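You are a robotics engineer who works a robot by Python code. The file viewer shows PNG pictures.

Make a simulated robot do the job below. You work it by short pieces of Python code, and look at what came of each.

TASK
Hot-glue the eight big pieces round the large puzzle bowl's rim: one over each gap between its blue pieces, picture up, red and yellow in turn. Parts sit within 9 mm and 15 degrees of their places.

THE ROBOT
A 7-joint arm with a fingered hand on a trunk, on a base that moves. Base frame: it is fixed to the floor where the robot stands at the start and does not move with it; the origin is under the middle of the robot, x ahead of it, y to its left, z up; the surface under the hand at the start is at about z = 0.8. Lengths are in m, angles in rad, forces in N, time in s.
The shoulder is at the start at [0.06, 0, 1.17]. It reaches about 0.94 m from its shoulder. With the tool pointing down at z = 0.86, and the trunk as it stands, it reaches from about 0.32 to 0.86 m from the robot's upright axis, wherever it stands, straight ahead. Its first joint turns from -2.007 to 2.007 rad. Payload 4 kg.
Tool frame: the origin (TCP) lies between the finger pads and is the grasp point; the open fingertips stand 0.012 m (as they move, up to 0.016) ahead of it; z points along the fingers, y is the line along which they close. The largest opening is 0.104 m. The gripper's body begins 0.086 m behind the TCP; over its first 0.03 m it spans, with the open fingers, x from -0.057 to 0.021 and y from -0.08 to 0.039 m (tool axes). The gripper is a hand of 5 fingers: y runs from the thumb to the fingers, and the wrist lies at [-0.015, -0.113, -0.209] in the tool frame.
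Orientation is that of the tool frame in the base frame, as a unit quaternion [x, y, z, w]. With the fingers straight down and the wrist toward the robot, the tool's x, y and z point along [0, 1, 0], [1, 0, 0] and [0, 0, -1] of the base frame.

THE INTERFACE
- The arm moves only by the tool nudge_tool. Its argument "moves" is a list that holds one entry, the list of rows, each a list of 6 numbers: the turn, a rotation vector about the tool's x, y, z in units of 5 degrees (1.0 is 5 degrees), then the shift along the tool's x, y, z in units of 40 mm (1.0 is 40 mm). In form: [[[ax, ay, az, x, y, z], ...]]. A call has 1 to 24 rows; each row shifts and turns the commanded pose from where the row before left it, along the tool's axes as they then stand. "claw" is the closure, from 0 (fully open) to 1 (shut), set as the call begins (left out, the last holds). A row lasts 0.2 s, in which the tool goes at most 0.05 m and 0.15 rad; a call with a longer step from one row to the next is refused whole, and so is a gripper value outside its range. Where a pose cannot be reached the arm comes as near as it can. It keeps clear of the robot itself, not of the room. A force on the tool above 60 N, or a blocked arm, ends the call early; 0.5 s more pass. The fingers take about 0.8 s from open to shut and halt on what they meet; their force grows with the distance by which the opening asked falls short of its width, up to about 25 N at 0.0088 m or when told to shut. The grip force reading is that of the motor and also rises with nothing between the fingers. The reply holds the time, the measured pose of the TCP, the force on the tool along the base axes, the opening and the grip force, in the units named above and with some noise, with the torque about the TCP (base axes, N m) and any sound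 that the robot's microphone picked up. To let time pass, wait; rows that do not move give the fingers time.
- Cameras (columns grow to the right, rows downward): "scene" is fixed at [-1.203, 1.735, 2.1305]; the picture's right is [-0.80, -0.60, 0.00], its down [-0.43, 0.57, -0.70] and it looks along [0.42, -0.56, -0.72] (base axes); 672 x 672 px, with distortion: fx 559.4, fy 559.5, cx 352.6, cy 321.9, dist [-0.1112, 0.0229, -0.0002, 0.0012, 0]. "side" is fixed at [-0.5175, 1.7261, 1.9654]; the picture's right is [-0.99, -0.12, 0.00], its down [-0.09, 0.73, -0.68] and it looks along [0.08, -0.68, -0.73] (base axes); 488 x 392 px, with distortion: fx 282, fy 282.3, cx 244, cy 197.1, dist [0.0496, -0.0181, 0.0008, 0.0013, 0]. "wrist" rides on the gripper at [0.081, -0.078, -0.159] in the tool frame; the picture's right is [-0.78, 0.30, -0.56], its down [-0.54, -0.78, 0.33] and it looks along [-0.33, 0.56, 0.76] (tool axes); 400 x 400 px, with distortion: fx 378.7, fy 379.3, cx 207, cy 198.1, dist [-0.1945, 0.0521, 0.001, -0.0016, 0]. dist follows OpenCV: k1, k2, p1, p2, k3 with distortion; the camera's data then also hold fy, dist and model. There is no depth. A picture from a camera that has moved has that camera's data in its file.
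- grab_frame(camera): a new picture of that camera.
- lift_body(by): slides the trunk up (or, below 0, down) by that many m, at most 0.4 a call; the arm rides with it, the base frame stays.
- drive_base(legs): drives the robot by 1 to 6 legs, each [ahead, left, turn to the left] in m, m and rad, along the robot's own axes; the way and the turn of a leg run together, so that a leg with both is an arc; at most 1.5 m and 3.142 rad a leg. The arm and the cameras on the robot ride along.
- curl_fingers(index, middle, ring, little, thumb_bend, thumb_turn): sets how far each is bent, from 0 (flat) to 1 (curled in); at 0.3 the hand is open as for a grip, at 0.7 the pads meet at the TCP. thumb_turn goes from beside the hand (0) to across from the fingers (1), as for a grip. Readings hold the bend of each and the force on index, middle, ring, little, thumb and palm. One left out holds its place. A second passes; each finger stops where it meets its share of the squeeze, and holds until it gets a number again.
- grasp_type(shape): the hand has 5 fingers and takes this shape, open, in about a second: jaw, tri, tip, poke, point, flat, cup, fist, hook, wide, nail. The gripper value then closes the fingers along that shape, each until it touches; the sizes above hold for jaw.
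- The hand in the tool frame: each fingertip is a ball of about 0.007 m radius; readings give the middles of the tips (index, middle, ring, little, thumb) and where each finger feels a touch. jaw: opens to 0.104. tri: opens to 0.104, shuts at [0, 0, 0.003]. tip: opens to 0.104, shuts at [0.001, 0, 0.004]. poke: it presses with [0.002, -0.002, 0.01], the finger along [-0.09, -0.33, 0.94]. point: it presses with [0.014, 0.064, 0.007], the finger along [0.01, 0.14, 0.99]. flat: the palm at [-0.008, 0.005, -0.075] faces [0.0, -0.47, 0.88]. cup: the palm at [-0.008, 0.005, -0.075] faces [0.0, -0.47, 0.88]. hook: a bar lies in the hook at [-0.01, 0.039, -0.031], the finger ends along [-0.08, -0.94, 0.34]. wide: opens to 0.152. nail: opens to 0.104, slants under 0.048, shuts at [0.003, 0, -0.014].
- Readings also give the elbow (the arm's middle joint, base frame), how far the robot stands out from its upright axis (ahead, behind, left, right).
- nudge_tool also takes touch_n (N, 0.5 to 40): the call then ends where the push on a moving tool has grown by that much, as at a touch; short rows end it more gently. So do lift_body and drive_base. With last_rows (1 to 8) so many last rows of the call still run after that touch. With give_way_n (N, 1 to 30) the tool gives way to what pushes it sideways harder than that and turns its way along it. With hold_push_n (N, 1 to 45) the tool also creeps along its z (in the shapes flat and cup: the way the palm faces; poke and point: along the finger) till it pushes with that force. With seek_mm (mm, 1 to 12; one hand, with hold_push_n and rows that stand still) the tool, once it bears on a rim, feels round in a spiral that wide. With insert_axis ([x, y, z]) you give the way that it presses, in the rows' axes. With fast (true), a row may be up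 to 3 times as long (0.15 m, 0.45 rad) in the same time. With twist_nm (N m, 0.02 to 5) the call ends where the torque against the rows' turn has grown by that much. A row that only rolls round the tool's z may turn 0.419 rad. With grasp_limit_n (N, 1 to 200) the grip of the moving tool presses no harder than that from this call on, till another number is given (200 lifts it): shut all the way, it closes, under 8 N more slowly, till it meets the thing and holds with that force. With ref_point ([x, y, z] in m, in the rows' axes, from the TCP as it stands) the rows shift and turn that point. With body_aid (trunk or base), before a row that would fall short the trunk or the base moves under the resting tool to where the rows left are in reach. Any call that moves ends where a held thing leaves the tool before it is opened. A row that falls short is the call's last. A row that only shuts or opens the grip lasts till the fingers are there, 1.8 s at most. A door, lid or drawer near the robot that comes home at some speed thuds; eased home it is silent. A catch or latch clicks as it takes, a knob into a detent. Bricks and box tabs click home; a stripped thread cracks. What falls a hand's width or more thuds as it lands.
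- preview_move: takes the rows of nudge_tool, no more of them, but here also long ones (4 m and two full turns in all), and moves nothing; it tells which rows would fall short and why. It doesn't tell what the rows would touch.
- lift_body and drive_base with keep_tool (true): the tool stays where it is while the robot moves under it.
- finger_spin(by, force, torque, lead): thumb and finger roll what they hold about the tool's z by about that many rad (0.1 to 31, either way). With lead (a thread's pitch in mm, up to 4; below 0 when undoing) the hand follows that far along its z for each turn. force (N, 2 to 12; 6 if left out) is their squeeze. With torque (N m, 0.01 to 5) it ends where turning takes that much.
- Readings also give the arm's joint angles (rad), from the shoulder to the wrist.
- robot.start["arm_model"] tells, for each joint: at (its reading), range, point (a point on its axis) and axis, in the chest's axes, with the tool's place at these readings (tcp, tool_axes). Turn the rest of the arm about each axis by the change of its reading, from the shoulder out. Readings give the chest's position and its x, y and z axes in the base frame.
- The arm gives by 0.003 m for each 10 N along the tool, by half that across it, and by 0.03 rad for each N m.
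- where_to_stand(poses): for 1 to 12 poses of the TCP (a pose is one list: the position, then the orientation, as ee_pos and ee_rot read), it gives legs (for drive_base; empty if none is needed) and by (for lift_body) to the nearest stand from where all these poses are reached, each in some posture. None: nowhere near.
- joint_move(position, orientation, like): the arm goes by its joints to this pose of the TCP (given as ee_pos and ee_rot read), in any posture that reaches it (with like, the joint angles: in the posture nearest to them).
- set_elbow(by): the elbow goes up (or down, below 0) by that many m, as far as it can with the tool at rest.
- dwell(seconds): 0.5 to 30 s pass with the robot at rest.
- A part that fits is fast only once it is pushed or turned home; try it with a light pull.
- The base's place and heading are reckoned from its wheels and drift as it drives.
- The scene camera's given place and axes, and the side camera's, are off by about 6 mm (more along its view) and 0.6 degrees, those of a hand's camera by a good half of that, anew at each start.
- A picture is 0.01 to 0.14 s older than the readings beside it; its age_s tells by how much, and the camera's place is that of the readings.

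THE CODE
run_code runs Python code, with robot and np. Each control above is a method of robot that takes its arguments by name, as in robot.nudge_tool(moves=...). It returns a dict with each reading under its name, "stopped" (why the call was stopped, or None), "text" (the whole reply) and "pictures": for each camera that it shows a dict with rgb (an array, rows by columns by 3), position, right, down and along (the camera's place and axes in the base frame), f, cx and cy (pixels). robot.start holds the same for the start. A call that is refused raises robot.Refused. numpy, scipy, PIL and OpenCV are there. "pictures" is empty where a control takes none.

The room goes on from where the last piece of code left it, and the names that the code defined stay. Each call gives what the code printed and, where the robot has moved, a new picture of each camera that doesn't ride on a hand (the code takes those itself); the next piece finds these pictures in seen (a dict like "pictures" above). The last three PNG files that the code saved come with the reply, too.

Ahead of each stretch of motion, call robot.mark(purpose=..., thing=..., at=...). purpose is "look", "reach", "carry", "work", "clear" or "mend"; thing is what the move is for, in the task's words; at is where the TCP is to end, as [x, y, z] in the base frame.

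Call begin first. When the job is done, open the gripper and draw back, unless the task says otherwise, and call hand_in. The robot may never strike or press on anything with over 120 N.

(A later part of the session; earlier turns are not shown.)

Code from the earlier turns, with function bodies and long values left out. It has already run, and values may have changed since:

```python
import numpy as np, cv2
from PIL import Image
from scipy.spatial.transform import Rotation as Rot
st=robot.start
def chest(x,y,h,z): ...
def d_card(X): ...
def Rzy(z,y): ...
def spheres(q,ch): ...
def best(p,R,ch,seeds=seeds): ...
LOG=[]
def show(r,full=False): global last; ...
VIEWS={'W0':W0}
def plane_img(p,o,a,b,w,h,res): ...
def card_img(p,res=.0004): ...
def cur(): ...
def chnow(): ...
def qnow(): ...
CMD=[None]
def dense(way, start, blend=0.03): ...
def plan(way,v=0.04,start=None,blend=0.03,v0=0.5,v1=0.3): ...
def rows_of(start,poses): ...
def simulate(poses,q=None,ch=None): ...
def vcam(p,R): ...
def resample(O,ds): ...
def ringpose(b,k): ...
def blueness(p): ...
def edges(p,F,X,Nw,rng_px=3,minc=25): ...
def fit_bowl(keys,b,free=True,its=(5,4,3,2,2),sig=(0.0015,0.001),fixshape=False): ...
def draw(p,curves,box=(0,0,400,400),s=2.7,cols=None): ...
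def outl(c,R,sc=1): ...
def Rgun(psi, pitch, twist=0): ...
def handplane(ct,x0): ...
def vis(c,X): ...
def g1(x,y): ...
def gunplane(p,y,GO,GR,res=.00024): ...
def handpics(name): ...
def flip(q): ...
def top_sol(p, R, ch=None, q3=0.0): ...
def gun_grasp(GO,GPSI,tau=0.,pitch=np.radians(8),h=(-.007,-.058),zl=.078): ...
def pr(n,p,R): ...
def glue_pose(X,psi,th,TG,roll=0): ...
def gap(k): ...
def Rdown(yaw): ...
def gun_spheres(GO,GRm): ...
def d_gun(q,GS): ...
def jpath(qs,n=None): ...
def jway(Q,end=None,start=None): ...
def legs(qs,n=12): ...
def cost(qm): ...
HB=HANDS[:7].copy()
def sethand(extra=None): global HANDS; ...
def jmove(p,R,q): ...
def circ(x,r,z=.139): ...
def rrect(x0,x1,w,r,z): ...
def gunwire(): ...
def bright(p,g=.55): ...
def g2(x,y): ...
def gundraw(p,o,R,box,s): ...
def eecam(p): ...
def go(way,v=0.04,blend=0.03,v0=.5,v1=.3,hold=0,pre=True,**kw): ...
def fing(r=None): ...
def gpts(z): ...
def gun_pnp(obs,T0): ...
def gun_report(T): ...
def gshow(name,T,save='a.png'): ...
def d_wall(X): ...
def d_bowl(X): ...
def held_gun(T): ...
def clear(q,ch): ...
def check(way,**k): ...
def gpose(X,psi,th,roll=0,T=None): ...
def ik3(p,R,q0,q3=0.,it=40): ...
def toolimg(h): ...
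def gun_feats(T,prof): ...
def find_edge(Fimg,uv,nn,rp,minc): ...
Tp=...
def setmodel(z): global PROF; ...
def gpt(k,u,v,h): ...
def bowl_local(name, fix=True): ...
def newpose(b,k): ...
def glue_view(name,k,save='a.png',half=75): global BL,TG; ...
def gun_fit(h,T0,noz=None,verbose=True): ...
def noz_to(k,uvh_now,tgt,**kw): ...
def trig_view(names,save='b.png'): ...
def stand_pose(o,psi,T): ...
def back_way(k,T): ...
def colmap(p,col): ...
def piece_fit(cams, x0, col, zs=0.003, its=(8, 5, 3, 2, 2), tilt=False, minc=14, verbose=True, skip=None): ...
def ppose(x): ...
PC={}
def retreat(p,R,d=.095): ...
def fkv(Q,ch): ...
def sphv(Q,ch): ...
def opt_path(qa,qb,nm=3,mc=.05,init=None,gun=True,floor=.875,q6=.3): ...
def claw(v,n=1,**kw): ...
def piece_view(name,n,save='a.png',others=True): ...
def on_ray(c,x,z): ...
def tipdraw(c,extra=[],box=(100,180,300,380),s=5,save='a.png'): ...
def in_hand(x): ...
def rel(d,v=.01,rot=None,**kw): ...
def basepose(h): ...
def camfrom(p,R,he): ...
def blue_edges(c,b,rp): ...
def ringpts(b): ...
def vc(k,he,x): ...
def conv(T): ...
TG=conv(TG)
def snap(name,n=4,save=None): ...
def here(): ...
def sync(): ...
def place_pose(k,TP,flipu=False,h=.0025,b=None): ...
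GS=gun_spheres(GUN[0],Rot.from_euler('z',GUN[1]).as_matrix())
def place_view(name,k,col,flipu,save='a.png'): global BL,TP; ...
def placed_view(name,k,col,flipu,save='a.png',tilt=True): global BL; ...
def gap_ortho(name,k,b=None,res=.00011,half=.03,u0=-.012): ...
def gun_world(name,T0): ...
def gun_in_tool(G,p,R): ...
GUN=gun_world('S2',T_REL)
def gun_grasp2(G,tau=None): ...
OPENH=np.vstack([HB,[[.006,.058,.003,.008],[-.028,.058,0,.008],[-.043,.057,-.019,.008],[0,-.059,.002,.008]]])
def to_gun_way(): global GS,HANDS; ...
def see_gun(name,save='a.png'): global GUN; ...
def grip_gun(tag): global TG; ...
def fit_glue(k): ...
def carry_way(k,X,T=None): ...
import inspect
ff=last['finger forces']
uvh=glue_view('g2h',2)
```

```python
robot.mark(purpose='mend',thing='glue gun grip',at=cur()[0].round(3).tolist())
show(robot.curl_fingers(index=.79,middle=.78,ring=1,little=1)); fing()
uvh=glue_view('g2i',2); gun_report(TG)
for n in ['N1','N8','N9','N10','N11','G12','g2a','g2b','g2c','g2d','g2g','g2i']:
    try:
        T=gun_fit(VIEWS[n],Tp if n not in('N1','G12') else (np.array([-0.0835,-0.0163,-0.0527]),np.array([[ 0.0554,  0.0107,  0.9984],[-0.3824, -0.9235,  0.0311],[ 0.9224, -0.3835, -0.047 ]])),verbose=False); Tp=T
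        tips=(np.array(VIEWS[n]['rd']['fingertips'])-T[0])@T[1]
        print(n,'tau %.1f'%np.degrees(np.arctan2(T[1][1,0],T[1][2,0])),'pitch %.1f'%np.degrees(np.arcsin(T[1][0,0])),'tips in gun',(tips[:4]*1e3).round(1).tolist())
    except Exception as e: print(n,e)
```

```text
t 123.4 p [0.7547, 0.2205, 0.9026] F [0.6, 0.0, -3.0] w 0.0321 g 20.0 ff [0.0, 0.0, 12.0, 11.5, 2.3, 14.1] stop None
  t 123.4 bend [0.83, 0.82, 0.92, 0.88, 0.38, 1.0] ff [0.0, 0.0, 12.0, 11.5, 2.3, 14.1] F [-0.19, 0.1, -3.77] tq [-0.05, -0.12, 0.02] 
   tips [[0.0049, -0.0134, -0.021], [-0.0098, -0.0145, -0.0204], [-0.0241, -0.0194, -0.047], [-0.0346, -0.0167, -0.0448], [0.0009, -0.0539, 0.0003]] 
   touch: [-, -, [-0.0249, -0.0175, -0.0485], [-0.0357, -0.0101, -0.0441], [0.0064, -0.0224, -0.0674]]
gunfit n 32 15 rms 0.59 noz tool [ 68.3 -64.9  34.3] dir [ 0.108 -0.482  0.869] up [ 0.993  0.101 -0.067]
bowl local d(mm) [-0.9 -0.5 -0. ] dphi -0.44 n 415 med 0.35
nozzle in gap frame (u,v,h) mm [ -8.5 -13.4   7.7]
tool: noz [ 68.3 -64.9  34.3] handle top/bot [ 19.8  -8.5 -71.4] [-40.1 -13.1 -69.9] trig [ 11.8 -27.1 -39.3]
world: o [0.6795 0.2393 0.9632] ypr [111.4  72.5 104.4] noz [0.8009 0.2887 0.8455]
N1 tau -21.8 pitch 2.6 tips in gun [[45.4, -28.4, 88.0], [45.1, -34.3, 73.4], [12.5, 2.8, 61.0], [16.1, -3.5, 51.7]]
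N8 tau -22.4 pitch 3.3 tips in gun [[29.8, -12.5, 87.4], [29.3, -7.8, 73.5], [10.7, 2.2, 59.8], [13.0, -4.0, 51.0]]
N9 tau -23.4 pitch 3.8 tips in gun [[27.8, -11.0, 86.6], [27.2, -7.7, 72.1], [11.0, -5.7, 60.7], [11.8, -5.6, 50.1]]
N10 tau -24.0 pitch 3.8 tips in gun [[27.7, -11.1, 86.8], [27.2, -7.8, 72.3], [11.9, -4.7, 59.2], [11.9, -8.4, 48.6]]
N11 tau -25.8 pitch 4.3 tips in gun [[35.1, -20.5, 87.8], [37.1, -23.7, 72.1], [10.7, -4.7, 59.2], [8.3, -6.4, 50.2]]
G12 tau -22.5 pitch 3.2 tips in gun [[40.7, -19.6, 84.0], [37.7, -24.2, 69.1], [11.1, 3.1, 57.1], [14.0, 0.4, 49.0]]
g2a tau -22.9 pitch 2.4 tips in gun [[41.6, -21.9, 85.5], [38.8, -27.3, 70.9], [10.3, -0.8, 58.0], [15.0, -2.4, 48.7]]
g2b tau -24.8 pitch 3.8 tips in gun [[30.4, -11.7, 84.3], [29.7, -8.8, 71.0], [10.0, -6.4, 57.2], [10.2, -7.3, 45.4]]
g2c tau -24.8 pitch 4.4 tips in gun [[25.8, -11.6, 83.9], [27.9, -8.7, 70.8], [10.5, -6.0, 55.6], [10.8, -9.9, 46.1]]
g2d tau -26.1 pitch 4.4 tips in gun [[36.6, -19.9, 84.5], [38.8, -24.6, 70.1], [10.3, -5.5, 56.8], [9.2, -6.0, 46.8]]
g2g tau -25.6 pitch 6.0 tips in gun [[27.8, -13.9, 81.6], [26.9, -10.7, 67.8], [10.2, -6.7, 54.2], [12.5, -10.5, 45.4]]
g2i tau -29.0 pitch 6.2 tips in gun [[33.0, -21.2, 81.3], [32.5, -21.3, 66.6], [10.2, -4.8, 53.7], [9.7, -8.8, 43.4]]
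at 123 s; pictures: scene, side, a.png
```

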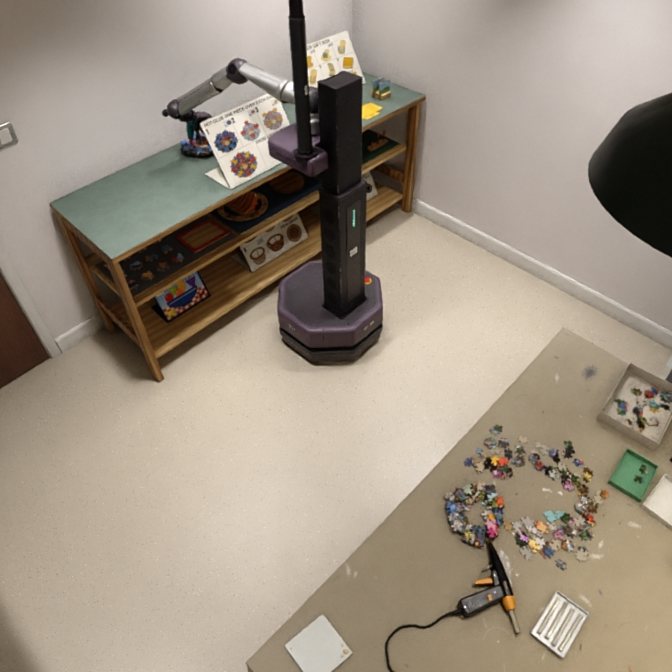

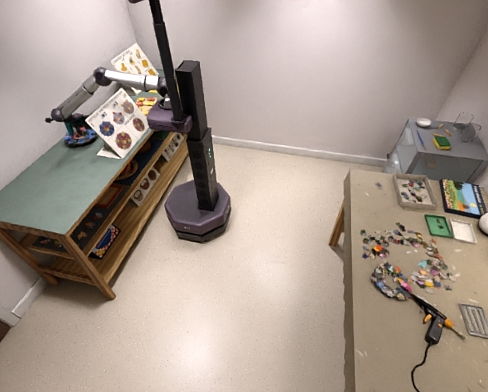

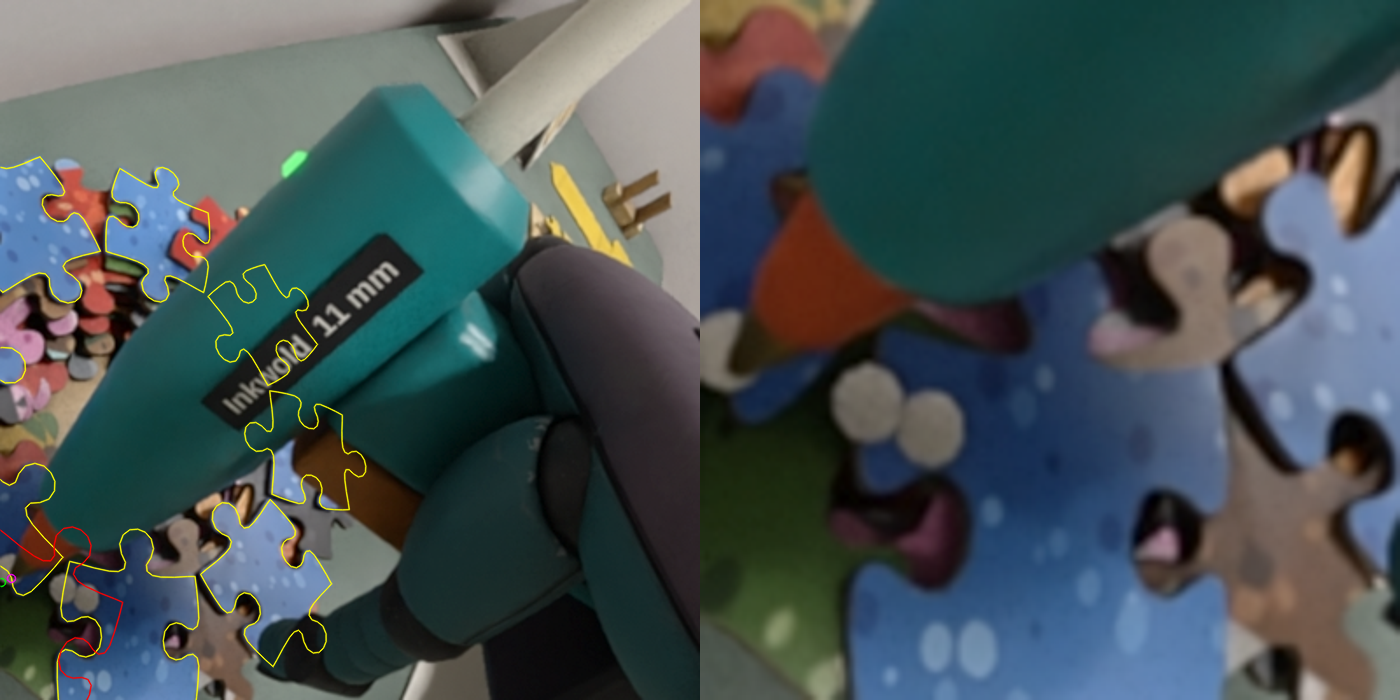

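```python
sync(); ch=chnow(); sethand(held_gun(TG))
STO=np.array([.633,.576,.8050])
for ps in (32,35,38):
    STPSI=np.radians(ps); way=back_way(2,TG); s,ps_,o=check(way,blend=.04,v=.045); print(ps, robot.preview_move(moves=[rows_of(s,ps_)])['text'][:300])
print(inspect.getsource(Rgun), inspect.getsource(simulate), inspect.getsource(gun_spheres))
```

```text
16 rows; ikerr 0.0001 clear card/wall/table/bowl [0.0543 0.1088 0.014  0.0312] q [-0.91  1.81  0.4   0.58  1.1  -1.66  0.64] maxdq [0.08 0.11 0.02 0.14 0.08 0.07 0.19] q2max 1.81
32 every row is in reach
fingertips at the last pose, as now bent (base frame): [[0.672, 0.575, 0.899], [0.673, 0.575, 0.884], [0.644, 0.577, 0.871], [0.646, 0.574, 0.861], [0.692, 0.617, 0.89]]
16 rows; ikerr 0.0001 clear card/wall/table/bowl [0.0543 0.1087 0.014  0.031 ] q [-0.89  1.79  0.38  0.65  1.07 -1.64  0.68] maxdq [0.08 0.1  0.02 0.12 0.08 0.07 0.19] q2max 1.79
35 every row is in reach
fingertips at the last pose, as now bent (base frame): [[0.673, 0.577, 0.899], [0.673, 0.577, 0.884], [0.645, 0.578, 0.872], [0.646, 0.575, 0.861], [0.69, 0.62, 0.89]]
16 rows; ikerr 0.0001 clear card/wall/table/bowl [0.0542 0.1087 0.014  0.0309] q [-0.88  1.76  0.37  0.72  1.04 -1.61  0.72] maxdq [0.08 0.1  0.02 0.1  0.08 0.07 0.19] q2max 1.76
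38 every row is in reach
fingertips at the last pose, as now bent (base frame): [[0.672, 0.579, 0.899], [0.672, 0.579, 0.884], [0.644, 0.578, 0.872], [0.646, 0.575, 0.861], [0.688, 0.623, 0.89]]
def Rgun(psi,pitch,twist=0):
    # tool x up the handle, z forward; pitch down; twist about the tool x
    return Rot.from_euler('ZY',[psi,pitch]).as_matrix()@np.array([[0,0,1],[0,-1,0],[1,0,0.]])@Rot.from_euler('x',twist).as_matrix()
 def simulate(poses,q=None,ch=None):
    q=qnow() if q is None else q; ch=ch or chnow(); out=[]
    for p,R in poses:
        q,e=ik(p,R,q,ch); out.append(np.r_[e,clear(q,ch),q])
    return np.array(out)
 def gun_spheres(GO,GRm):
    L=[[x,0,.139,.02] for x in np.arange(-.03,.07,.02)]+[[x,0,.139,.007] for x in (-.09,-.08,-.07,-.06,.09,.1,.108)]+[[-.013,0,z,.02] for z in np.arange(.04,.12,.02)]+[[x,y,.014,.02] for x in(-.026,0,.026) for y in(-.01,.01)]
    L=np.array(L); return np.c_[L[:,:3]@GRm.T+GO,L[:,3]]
at 123 s; pictures: scene, side
```

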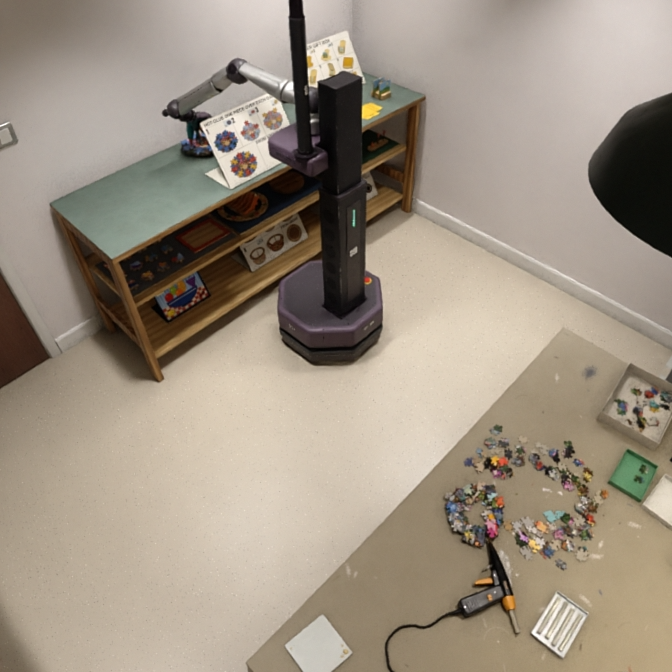

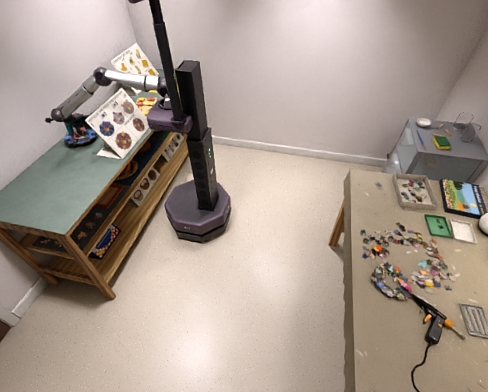

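```python
STPSI=np.radians(38); way=back_way(2,TG)
robot.mark(purpose='carry',thing='glue gun',at=stand_pose(STO,STPSI,TG)[0].round(3).tolist())
go(way,blend=.04,v=.045); fing(); sync()
h=snap('s2a'); TG=gun_fit(h,TG); gun_report(TG)
for r in LOG:
    if r.get('clock') and 57<r['clock']<64: print(r['clock'],r.get('ee_pos'),r.get('contact_force'),r.get('mean force'))
Image.fromarray(bright(h,.8)).resize((800,800)).save('a.png')
```

```text
t 127.3 p [0.6943, 0.5676, 0.8937] F [0.5, 0.4, -2.9] w 0.0314 g 18.8 ff [0.0, 0.0, 11.9, 8.8, 1.2, 15.1] stop None
  err [-0.0003 -0.0015  0.0003] [-0.0012 -0.003  -0.0031] q [-0.871, 1.758, 0.387, 0.726, 1.025, -1.623, 0.721]
   ['touch: [-, -, [-0.0249, -0.018, -0.05], [-0.0356, -0.0115, -0.046], [0.0082, -0.0223, -0.0687]]']
  t 127.3 bend [0.8, 0.78, 0.92, 0.89, 0.38, 1.0] ff [0.0, 0.0, 11.9, 8.8, 1.2, 15.1] F [0.5, 0.4, -2.9] tq [-0.05, -0.23, -0.01] 
   tips [[0.005, -0.0115, -0.0157], [-0.0099, -0.0119, -0.0087], [-0.0241, -0.0194, -0.047], [-0.0347, -0.0171, -0.0466], [0.0009, -0.0539, 0.0003]] 
   touch: [-, -, [-0.0249, -0.018, -0.05], [-0.0356, -0.0115, -0.046], [0.0082, -0.0223, -0.0687]]
gunfit n 32 15 rms 0.19 noz tool [ 67.4 -65.5  35.7] dir [ 0.102 -0.488  0.867] up [ 0.994  0.081 -0.071]
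tool: noz [ 67.4 -65.5  35.7] handle top/bot [ 19.6  -7.7 -69.6] [-40.4 -11.1 -67.9] trig [ 11.3 -26.3 -37.5]
world: o [0.6354 0.5723 0.8168] ypr [38.2  0.3 -1.2] noz [0.7228 0.6447 0.9516]
58.1 [0.6914, 0.5711, 0.8992] [0.5, 0.3, -3.9] None
59.2 [0.6891, 0.5731, 0.8872] [0.4, 0.9, -2.0] None
60.4 [0.6887, 0.5746, 0.886] [-0.9, -1.1, 1.1] [-0.8, -0.52, 0.97]
62.4 [0.5816, 0.5309, 0.9215] [0.3, -0.2, -0.8] None
Traceback (most recent call last):
  File "code97", line 7, in <module>
    Image.fromarray(bright(h,.8)).resize((800,800)).save('a.png')
    ~~~~~~~~~~~~~~~^^^^^^^^^^^^^^
AttributeError: 'dict' object has no attribute '__array_interface__'
at 127 s; pictures: scene, side
```

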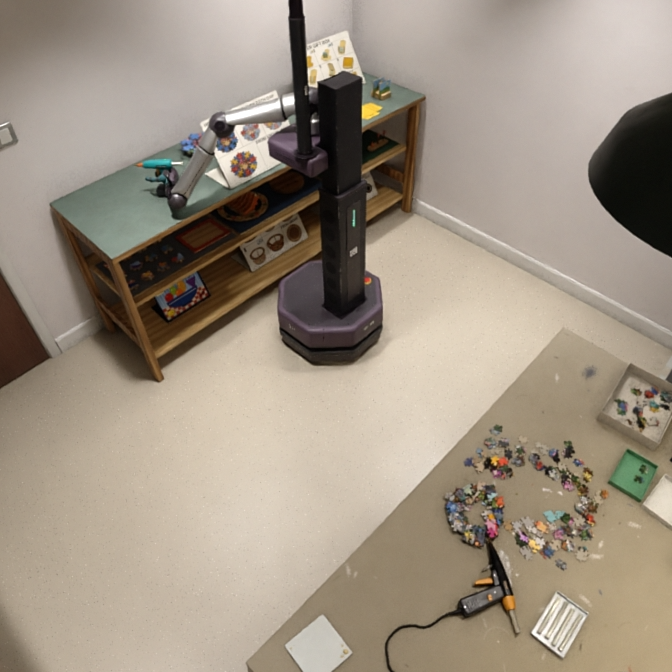

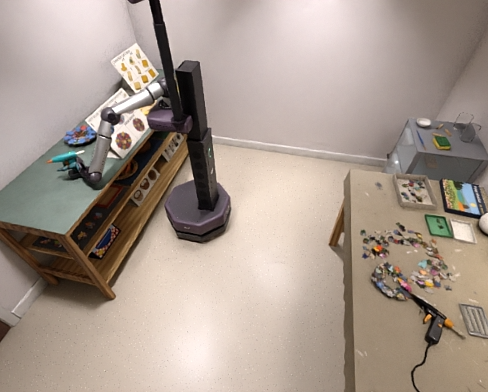

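```python
for n in ['S3','P1','P3','P6','L1','L5','G11']: print(n,VIEWS[n]['rd']['joint angles'],VIEWS[n]['rd']['ee_pos'],np.degrees(np.arctan2(*VIEWS[n]['ee'][1][[1,0],1])).round(1))
print(PC); print(st if len(str(st))<500 else '')
print(robot.start['arm_model'] if len(str(robot.start['arm_model']))<3000 else '')
```

```text
S3 [-1.187, 1.485, -0.035, 1.319, 1.538, -1.522, 1.155] [0.5816, 0.5309, 0.9215] -78.7
P1 [0.34, 1.012, -0.374, 1.7, 1.696, -0.162, -0.864] [0.4824, -0.2161, 0.8868] -83.4
P3 [0.424, 1.171, -0.286, 1.628, 1.178, -0.229, -0.353] [0.4742, -0.2215, 0.8181] -83.3
P6 [0.417, 1.166, -0.281, 1.641, 1.161, -0.262, -0.333] [0.4746, -0.2209, 0.8218] -83.3
L1 [0.117, 1.253, 0.091, 1.047, 0.733, 0.288, -1.091] [0.8215, 0.1299, 0.8792] 12.2
L5 [0.106, 1.201, 0.108, 1.114, 0.71, 0.267, -1.079] [0.8137, 0.1478, 0.8929] 13.2
G11 [-0.829, 1.656, 0.384, 1.073, 0.927, -1.62, 0.969] [0.6512, 0.5658, 0.8825] -71.7
{'r1': array([ 0.5434, -0.1282,  0.814 ,  0.3008,  0.    ,  0.    ]), 'y2': array([ 0.47  , -0.1463,  0.8141,  0.0806, -0.    , -0.    ]), 'y1': array([ 0.5543, -0.2034,  0.8155,  0.1442,  0.    , -0.    ]), 'r3': array([ 0.4754, -0.2205,  0.8155,  0.1134,  0.    ,  0.    ]), 'r5': array([ 0.5696, -0.2782,  0.8155,  0.2599,  0.    , -0.    ]), 'y3': array([ 0.4915, -0.2943,  0.8155,  0.236 ,  0.    , -0.    ]), 'y4': array([ 0.5857, -0.3528,  0.8155,  0.1697,  0.    , -0.    ]), 'r4': array([ 0.5064, -0.3697,  0.8155,  0.2011,  0.    , -0.    ])}
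{'at': [1.23168, 0.33126, 0.99431, 2.15984, -0.37001, 0.1871, -0.0096], 'range': [[-1.95477, 1.95477], [-0.31416, 2.70526], [-2.56563, 2.56563], [0.03491, 2.6529], [-2.86234, 2.86234], [-2.00713, 2.00713], [-3.00197, 3.00197]], 'point': [[0.0591, -0.0001, -0.0998], [0.059, -0.0001, 0.0002], [0.0703, -0.0323, 0.0995], [0.0966, -0.1075, 0.3312], [0.1795, -0.1077, 0.2559], [0.3558, -0.1081, 0.0959], [0.3979, -0.1081, 0.04]], 'axis': [[0.0008, 0.0001, -1.0], [0.943, 0.3327, 0.0008], [0.1074, -0.3068, 0.9457], [0.2501, 0.929, 0.2729], [0.7404, -0.0018, -0.6722], [0.0075, 1.0, 0.0056], [0.6025, -0.0001, -0.7981]], 'slides': [False, False, False, False, False, False, False], 'tcp': [0.4694, -0.0931, -0.1132], 'tool_axes': [[-0.0002, 1.0, -0.0003], [1.0, 0.0002, 0.0008], [0.0008, -0.0003, -1.0]]}
at 127 s; pictures: none, as the robot has not moved
```

```python
def pick_pose(x,off,z=.8218,dxy=(0,0)):
    R=Rdown(x[3]+np.radians(off))@Rot.from_euler('x',np.radians(-1.8)).as_matrix()
    return np.r_[x[0]+dxy[0],x[1]+dxy[1],z],R
LIM=np.array(robot.start['arm_model']['range'])
def sols(p,R,q3s=(-.4,0.,.4)):
    out=[]
    for q3 in q3s:
        q=top_sol(p,R,ch,q3)
        if q is None: continue
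        for qq in (q,flip(q)):
            if np.all(qq>LIM[:,0]+.1) and np.all(qq<LIM[:,1]-.1): out.append(qq)
    return out
HANDS=OPENH
for n,off in (('r1',90),('r5',-90),('r1',26)):
    p,R=pick_pose(PC[n],off)
    for q in sols(p,R): print(n,off,q.round(2),np.round(clear(q,ch),3))
print(HB, OPENH)
```

```text
r1 90 [ 0.51  1.56 -0.4   0.63  0.71  1.65 -2.82] [0.057 0.249 0.008 0.234]
r1 90 [ 0.51  1.56 -0.4   0.63 -2.43 -1.65  0.32] [0.057 0.249 0.008 0.234]
r1 90 [ 0.64  1.53  0.    0.62  0.32  1.59 -2.71] [0.076 0.248 0.008 0.234]
r1 90 [ 0.76  1.56  0.4   0.62 -0.08  1.58 -2.59] [0.078 0.248 0.008 0.234]
r5 -90 [ 0.38  1.32 -0.4   1.23 -0.66  0.14  1.44] [0.041 0.245 0.008 0.312]
r5 -90 [ 0.38  1.32 -0.4   1.23  2.48 -0.14 -1.7 ] [0.041 0.245 0.008 0.312]
r5 -90 [ 0.62  1.28  0.    1.23 -1.47  0.35  1.93] [0.059 0.245 0.008 0.312]
r5 -90 [ 0.62  1.28  0.    1.23  1.68 -0.35 -1.21] [0.059 0.245 0.008 0.312]
r5 -90 [ 0.86  1.32  0.4   1.23 -1.78  0.58  1.9 ] [0.068 0.245 0.008 0.312]
r5 -90 [ 0.86  1.32  0.4   1.23  1.36 -0.58 -1.24] [0.069 0.245 0.008 0.312]
r1 26 [ 0.53  1.32 -0.4   1.23  1.3   1.13 -2.44] [0.078 0.282 0.008 0.243]
r1 26 [ 0.53  1.32 -0.4   1.23 -1.84 -1.13  0.71] [0.078 0.282 0.008 0.243]
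r1 26 [ 0.77  1.28  0.    1.23  0.9   0.92 -2.31] [0.078 0.282 0.008 0.243]
r1 26 [ 0.77  1.28  0.    1.23 -2.24 -0.92  0.83] [0.078 0.282 0.008 0.243]
r1 26 [ 1.01  1.32  0.4   1.23  0.4   0.78 -2.06] [0.078 0.282 0.008 0.243]
r1 26 [ 1.01  1.32  0.4   1.23 -2.74 -0.78  1.08] [0.078 0.282 0.008 0.243]
[[ 0.081 -0.078 -0.159  0.025]
 [ 0.04  -0.085 -0.17   0.025]
 [-0.015 -0.113 -0.209  0.045]
 [-0.015 -0.07  -0.16   0.042]
 [-0.015 -0.03  -0.115  0.045]
 [ 0.     0.015 -0.085  0.025]
 [-0.035  0.015 -0.085  0.025]] [[ 0.081 -0.078 -0.159  0.025]
 [ 0.04  -0.085 -0.17   0.025]
 [-0.015 -0.113 -0.209  0.045]
 [-0.015 -0.07  -0.16   0.042]
 [-0.015 -0.03  -0.115  0.045]
 [ 0.     0.015 -0.085  0.025]
 [-0.035  0.015 -0.085  0.025]
 [ 0.006  0.058  0.003  0.008]
 [-0.028  0.058  0.     0.008]
 [-0.043  0.057 -0.019  0.008]
 [ 0.    -0.059  0.002  0.008]]
at 127 s; pictures: none, as the robot has not moved
```

```python
def set_gun(tag):
    global GUN
    p,R=cur(); o=p+R@TG[0]
    go([stand_pose([o[0],o[1],.8052],STPSI,TG)],v=.008,v0=.8,v1=.35)
    for i in range(3):
        if last['contact_force'][2]>-2.6: break
        rel([0,0,-.001],v=.004,v0=1,v1=1)
    robot.mark(purpose='clear',thing='glue gun',at=cur()[0].round(3).tolist())
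    rel([0,0,-.0006],v=.004,claw=0.,hold=2); fing()
    h=snap(tag); GUN=gun_world(tag,TG)
    Image.fromarray(draw(bright(toolimg(h)),[],(0,0,400,400),1.8)).save('a.png')
set_gun('s2b')
```

```text
t 128.3 p [0.6946, 0.5673, 0.8815] F [0.0, 0.4, -3.8] w 0.0314 g 18.2 ff [0.1, 0.0, 12.0, 8.8, 1.2, 15.1] stop None
  err [-0.0004  0.0014  0.0001] [-0.0038  0.0003  0.0047] q [-0.869, 1.784, 0.393, 0.698, 1.025, -1.606, 0.731]
   ['touch: [-, -, [-0.0252, -0.0186, -0.0491], [-0.0351, -0.0111, -0.0447], [0.0081, -0.0217, -0.0691]]']
t 129.0 p [0.6949, 0.5674, 0.8812] F [1.3, -0.1, -0.6] w 0.0314 g 18.9 ff [0.1, 0.0, 12.2, 8.9, 1.4, 14.8] stop None
  err [-0.0001  0.0015  0.0008] [-0.0012  0.0033  0.0045] q [-0.869, 1.784, 0.394, 0.698, 1.025, -1.602, 0.731]
   ['touch: [-, -, [-0.0248, -0.0179, -0.0487], [-0.0354, -0.0111, -0.0453], [0.0085, -0.0226, -0.069]]']
t 130.3 p [0.6948, 0.5667, 0.8798] F [-1.4, 0.5, 0.5] w 0.1021 g 0.1 ff [0.0, 0.0, 0.1, 0.0, 1.5, 1.3] stop None
  err [-0.0002  0.0008 -0.    ] [0.0012 0.0091 0.0042] q [-0.869, 1.784, 0.398, 0.698, 1.026, -1.599, 0.728]
   ['touch: [-, -, -, -, [0.009, -0.0207, -0.0697]]']
  t 130.3 bend [0.32, 0.33, 0.34, 0.27, 0.3, 0.97] ff [0.0, 0.0, 0.1, 0.0, 1.5, 1.3] F [-1.05, 0.0, 2.12] tq [-0.05, 0.06, -0.04] 
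   tips [[0.0059, 0.0549, 0.0042], [-0.0111, 0.0553, 0.0052], [-0.0281, 0.0541, 0.001], [-0.0441, 0.0599, -0.0212], [-0.0006, -0.0602, 0.0001]] 
   touch: [-, -, -, -, [0.009, -0.0207, -0.0697]]
gunfit n 32 15 rms 0.15 noz tool [ 68.8 -62.3  39. ] dir [ 0.105 -0.459  0.882] up [ 0.994  0.077 -0.078]
gun world [0.6375 0.5738 0.8048] ypr [36.4  0.2 -0. ]
at 130 s; pictures: scene, side, a.png
```

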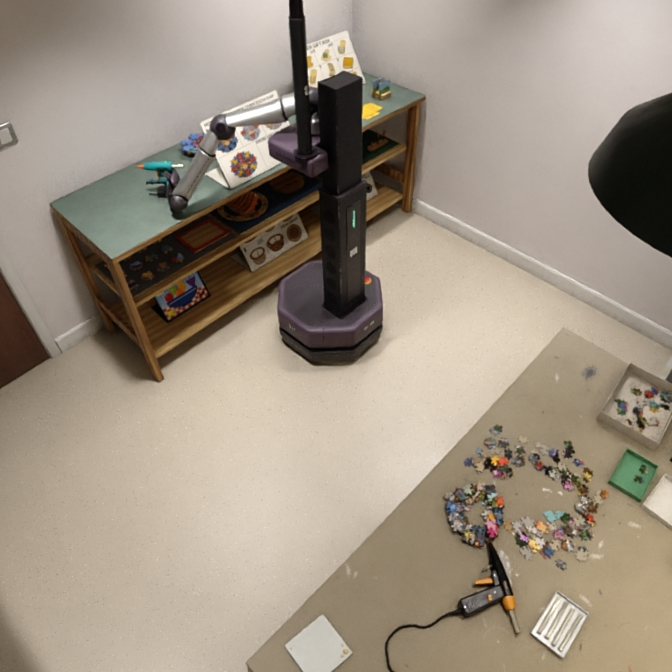

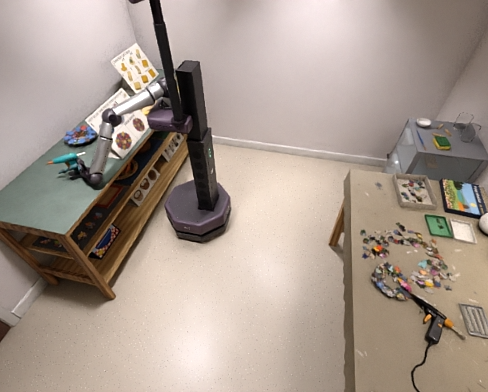

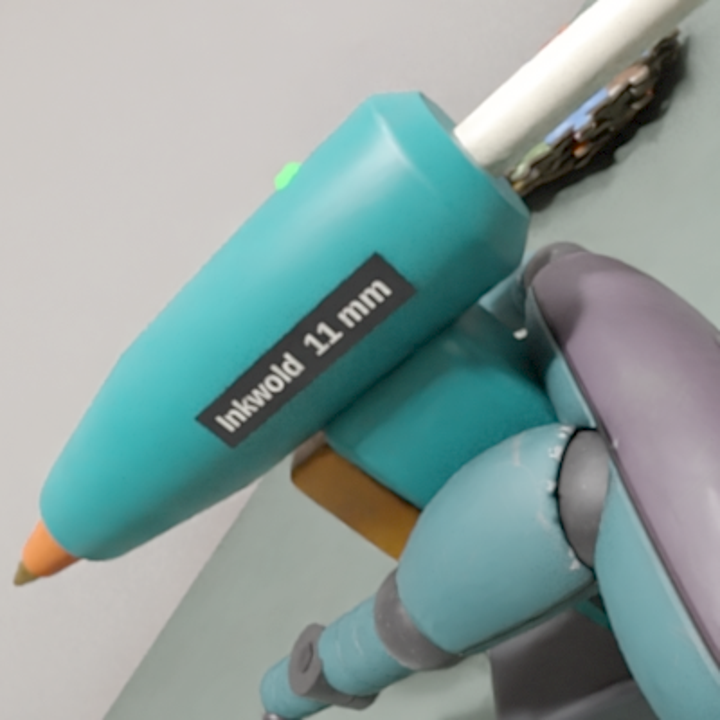

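```python
sync(); ch=chnow()
def from_gun_way(ph,Rh,qb):
    global HANDS,GS
    HANDS=OPENH; GS=gun_spheres(GUN[0],Rot.from_euler('z',GUN[1]).as_matrix()); p,R=CMD[0]
    w0=[retreat(p,R,.095),(retreat(p,R,.115)[0]+[0,0,.035],R)]
    s,ps=plan(w0); qa=simulate(ps)[-1,5:]
    Q=opt_path(qa,qb,mc=.055,q6=-9,floor=.87)
    return w0+jway(Q,(ph,Rh),start=w0[-1]),Q
opts={}
for n,off,qs in (('r1',90,[.64,1.4,0,.8,.32,1.5,-2.7]),('r1',90,[.5,1.4,-.4,.8,-2.43,-1.6,.3]),('r5',-90,[.6,1.1,0,1.3,1.68,-.3,-1.2]),('r1',26,[.77,1.1,0,1.3,.9,.9,-2.3])):
    p,R=pick_pose(PC[n],off,z=.887); qb=ik3(p,R,qs,qs[2])[0]; print(n,off,qb.round(2))
    way,Q=from_gun_way(p,R,qb); s,ps,o=check(way,v=.049,blend=.02,v1=.25); opts[(n,off,qs[4])]=(way,qb)
```

```text
r1 90 [ 0.64  1.38  0.    0.74  0.32  1.63 -2.7 ]
opt: card 0.052 wall 0.144 low 0.860 gun 0.026 len 0.93 [[0.59, 0.53, 0.91], [0.6, 0.55, 1.0], [0.64, 0.52, 1.05], [0.7, 0.41, 1.07], [0.72, 0.24, 1.06], [0.7, 0.09, 1.02], [0.64, -0.03, 0.95], [0.54, -0.13, 0.89]]
29 rows; ikerr 0.0002 clear card/wall/table/bowl [0.0509 0.1447 0.0235 0.1397] q [ 0.91  1.5   0.82  0.74 -0.44  1.65 -2.41] maxdq [0.2  0.12 0.13 0.21 0.19 0.21 0.18] q2max 1.74
r1 90 [ 0.49  1.41 -0.4   0.74 -2.46 -1.7   0.31]
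opt: card 0.052 wall 0.190 low 0.860 gun 0.026 len 0.98 [[0.59, 0.53, 0.91], [0.58, 0.52, 1.05], [0.6, 0.44, 1.14], [0.64, 0.32, 1.17], [0.67, 0.18, 1.12], [0.67, 0.06, 1.05], [0.63, -0.05, 0.96], [0.54, -0.13, 0.89]]
27 rows; ikerr 0.0001 clear card/wall/table/bowl [0.046  0.1906 0.0235 0.176 ] q [ 0.29  1.62 -1.2   0.74 -1.71 -1.96  0.17] maxdq [0.09 0.12 0.17 0.2  0.28 0.09 0.15] q2max 1.74
r5 -90 [ 0.62  1.13  0.    1.31  1.87 -0.36 -1.42]
opt: card 0.054 wall 0.223 low 0.860 gun 0.023 len 1.07 [[0.59, 0.53, 0.91], [0.58, 0.52, 1.06], [0.6, 0.42, 1.14], [0.64, 0.27, 1.13], [0.65, 0.11, 1.1], [0.65, -0.04, 1.06], [0.62, -0.18, 0.99], [0.57, -0.28, 0.89]]
27 rows; ikerr 0.0001 clear card/wall/table/bowl [0.0527 0.2228 0.0235 0.1867] q [ 0.83  1.16  0.34  1.31  1.57 -0.55 -1.36] maxdq [0.12 0.14 0.04 0.2  0.07 0.11 0.14] q2max 1.74
r1 26 [ 0.77  1.13  0.    1.31  0.86  0.97 -2.24]
opt: card 0.051 wall 0.144 low 0.860 gun 0.022 len 0.99 [[0.59, 0.53, 0.91], [0.61, 0.53, 1.06], [0.65, 0.47, 1.1], [0.73, 0.34, 1.08], [0.72, 0.15, 1.06], [0.68, 0.02, 1.04], [0.62, -0.07, 0.98], [0.54, -0.13, 0.89]]
27 rows; ikerr 0.0001 clear card/wall/table/bowl [0.0522 0.1445 0.0235 0.1868] q [ 1.21  1.29  0.75  1.31 -0.07  0.8  -1.71] maxdq [0.15 0.17 0.06 0.2  0.13 0.27 0.17] q2max 1.74
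at 130 s; pictures: none, as the robot has not moved
```

```python
print(VIEWS['P1']['rd']['fingertips'],VIEWS['P1']['rd']['bend'],VIEWS['G11']['rd']['fingertips'],VIEWS['G11']['rd']['bend'])
way,qb=opts[('r1',90,.32)]
robot.mark(purpose='reach',thing='red piece',at=way[-1][0].round(3).tolist())
go(way,v=.049,blend=.02,v1=.25)
show(robot.grasp_type(shape='tip')); sync()
x=piece_view('p2a','r1'); print(np.round(clear(qnow(),chnow()),3))
```

```text
[[0.0017, 0.0559, 0.0023], [-0.0094, -0.0029, -0.0451], [-0.0253, -0.0072, -0.0525], [-0.0358, -0.0089, -0.056], [-0.0007, -0.0587, 0.002]] [0.31, 0.92, 0.93, 0.93, 0.3, 0.97] [[0.0059, 0.0584, 0.0019], [-0.0112, 0.0593, 0.0034], [-0.0283, 0.0601, -0.0001], [-0.0428, 0.0566, -0.0203], [-0.0003, -0.0598, 0.0014]] [0.3, 0.3, 0.3, 0.31, 0.34, 0.97]
t 134.0 p [0.7037, 0.3901, 1.0693] F [-1.1, 0.5, 0.1] w 0.0993 g 0.0 ff [0.0, 0.0, 0.0, 0.1, 0.1, 0.0] stop None
t 138.3 p [0.5429, -0.1277, 0.8862] F [0.1, 0.4, -0.3] w 0.0993 g 0.1 ff [0.0, 0.0, 0.0, 0.0, 0.1, 0.0] stop None
  err [-0.0005  0.0005 -0.0008] [ 0.0005 -0.0107  0.0001] q [0.927, 1.487, 0.833, 0.78, -0.452, 1.621, -2.402]
t 139.2 p [0.5426, -0.1277, 0.8863] F [1.0, 0.9, -0.3] w 0.0987 g 0.1 ff [0.1, 0.1, 0.0, 0.1, 0.1, 0.0] stop None
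piece r [ 0.5422 -0.1263  0.8159] ypr [17.8 -0.  -0. ] n [117] med 0.40
[0.057 0.253 0.073 0.244]
at 139 s; pictures: scene, side, a.png
```

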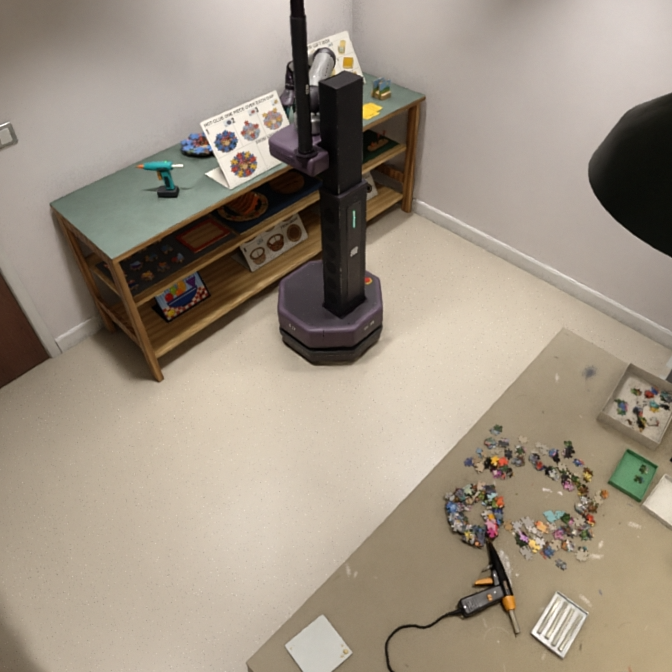

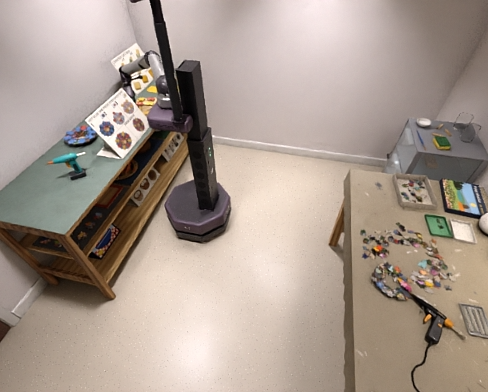

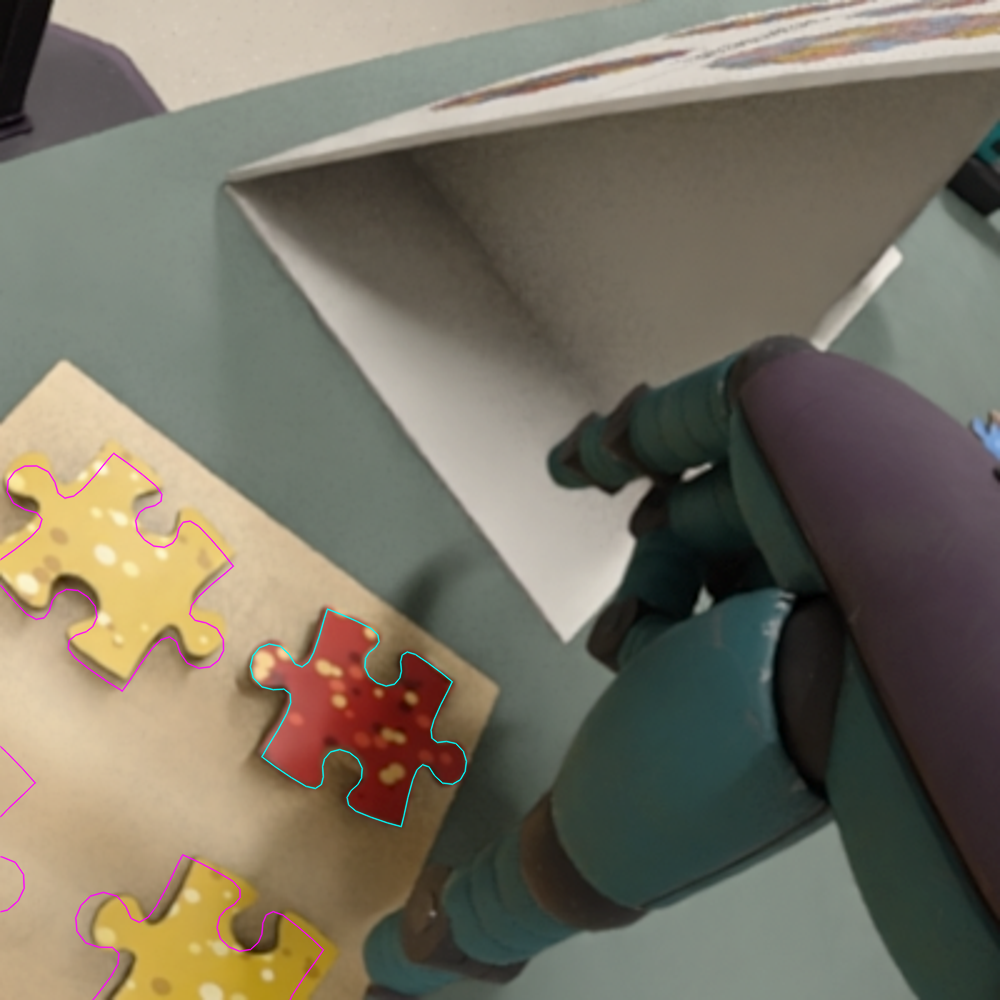

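```python
c=eecam(VIEWS['p2a']); xr=on_ray(c,x,.8165); PC['r1']=xr.copy()
p,R=pick_pose(xr,90,z=.8222); p=p-R@np.array([0.0003,0,0])
robot.mark(purpose='reach',thing='red piece',at=p.round(3).tolist())
go([(p+[0,0,.02],R),(p,R)],v=.022,blend=.01,v0=.7,v1=.25,claw=.44)
x=piece_view('p2b','r1'); o=in_hand(x); fing()
for n in ['P5','P6']: print(n,VIEWS[n]['rd']['ee_pos'],VIEWS[n]['rd']['fingertips'][0],VIEWS[n]['rd']['fingertips'][4])
```

```text
t 140.8 p [0.5405, -0.1257, 0.8225] F [0.5, -0.2, 0.3] w 0.0578 g 0.0 ff [0.0, 0.1, 0.0, 0.1, 0.1, 0.0] stop None
  err [-0.0018  0.0008  0.0003] [-0.0012  0.001  -0.0025] q [0.876, 1.616, 0.792, 0.665, -0.473, 1.59, -2.457]
piece r [ 0.5415 -0.1265  0.8167] ypr [17.5 -0.  -0. ] n [108] med 0.38
tips in piece frame mm [[-1.2, 37.4, 3.2], [-0.0, -36.3, 1.2]]
  t 140.8 bend [0.47, 0.93, 0.95, 0.96, 0.48, 1.0] ff [0.0, 0.1, 0.0, 0.1, 0.1, 0.0] F [0.5, -0.2, 0.3] tq [-0.01, 0.02, 0.0] 
   tips [[0.0004, 0.0362, 0.0037], [-0.009, -0.0048, -0.0471], [-0.0248, -0.0067, -0.0561], [-0.0367, -0.0075, -0.0619], [-0.0006, -0.0375, 0.0034]]
P5 [0.4758, -0.2218, 0.8217] [0.0002, 0.0354, 0.0046] [0.0006, -0.0353, 0.0034]
P6 [0.4746, -0.2209, 0.8218] [0.0002, 0.0236, 0.0033] [0.0002, -0.0275, 0.0032]
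at 141 s; pictures: scene, side, a.png
```

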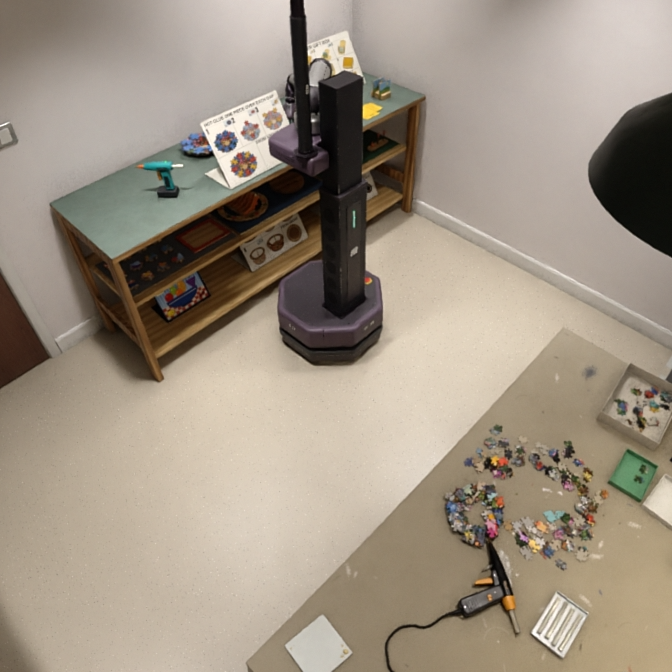

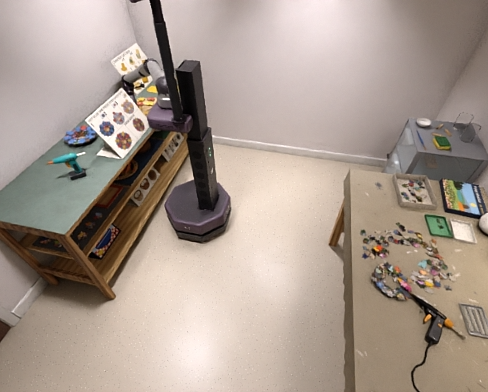

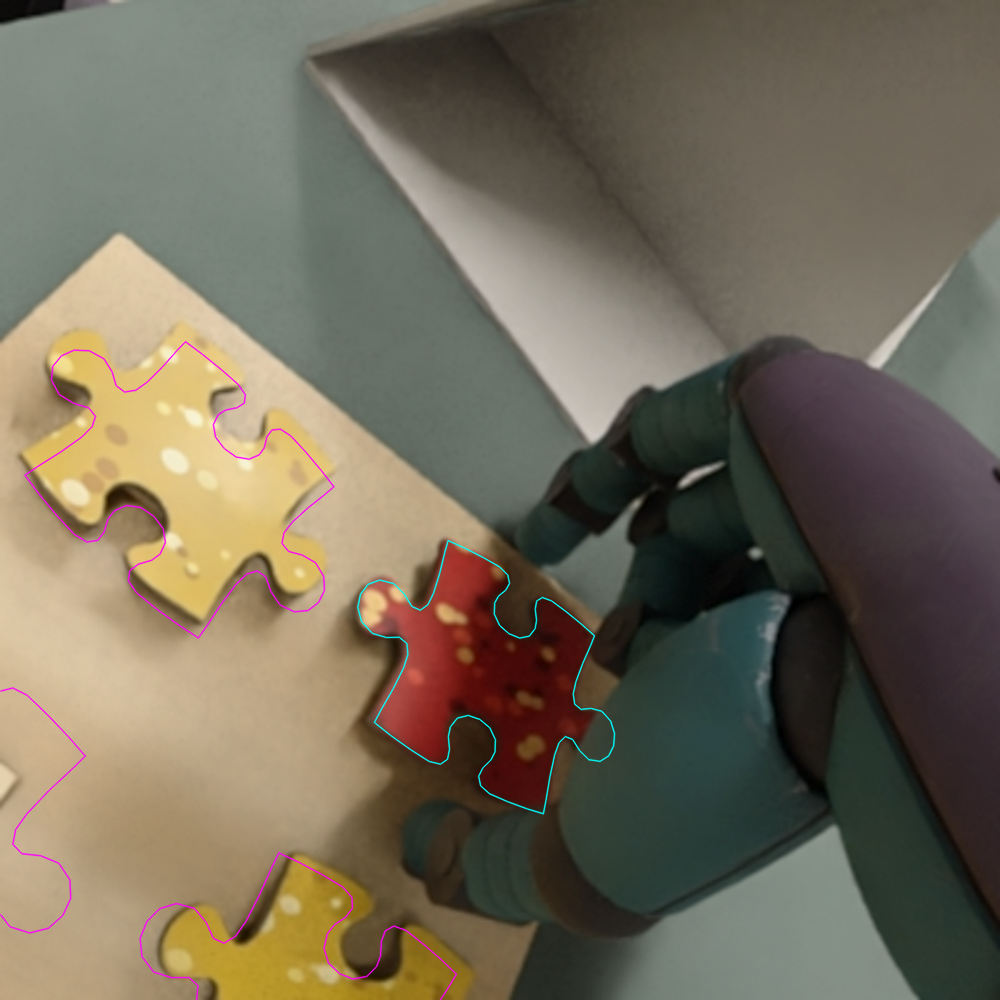

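```python
rel([.0004,0,-.0006],v=.004,claw=1.,grasp_limit_n=7,hold=2); fing()
x=piece_view('p2c','r1'); h=VIEWS['p2c']; x=piece_fit([eecam(h)],x,'r',zs=.002,tilt=True,its=(3,2,2)); o=in_hand(x)
p,R=h['ee']; cx,Rx=ppose(x); TP=(R.T@(cx-p),R.T@Rx); print(TP)
```

```text
t 142.7 p [0.5406, -0.1268, 0.8214] F [0.4, -0.6, 2.1] w 0.0372 g 6.8 ff [7.6, 0.0, 0.1, 0.1, 7.6, 0.0] stop None
  err [-0.0021 -0.0003 -0.0002] [-0.0012  0.001  -0.0025] q [0.874, 1.618, 0.792, 0.661, -0.471, 1.592, -2.459]
   ['touch: [[-0.0003, 0.0206, 0.0044], -, -, -, [-0.0006, -0.0228, 0.003]]']
  t 142.7 bend [0.56, 0.98, 1.0, 1.0, 0.55, 1.0] ff [7.6, 0.0, 0.1, 0.1, 7.6, 0.0] F [-0.2, 0.4, 0.53] tq [0.01, 0.0, 0.03] 
   tips [[0.0004, 0.0238, 0.0039], [-0.0086, -0.003, -0.0553], [-0.0247, -0.0066, -0.0623], [-0.036, -0.0074, -0.0679], [-0.0001, -0.0269, 0.0036]] 
   touch: [[-0.0003, 0.0206, 0.0044], -, -, -, [-0.0006, -0.0228, 0.003]]
piece r [ 0.5426 -0.1265  0.8164] ypr [17.3 -0.  -0. ] n [86] med 0.32
piece r [ 0.5425 -0.1266  0.8167] ypr [17.2 -0.7 -1.4] n [87] med 0.41
tips in piece frame mm [[-2.5, 24.2, 2.1], [-1.6, -26.4, -0.3]]
(array([-0.001 ,  0.    ,  0.0046]), array([[-0.9999, -0.0069,  0.0133],
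       [-0.0062,  0.9985,  0.0536],
       [-0.0136,  0.0535, -0.9985]]))
at 143 s; pictures: scene, side, a.png
```

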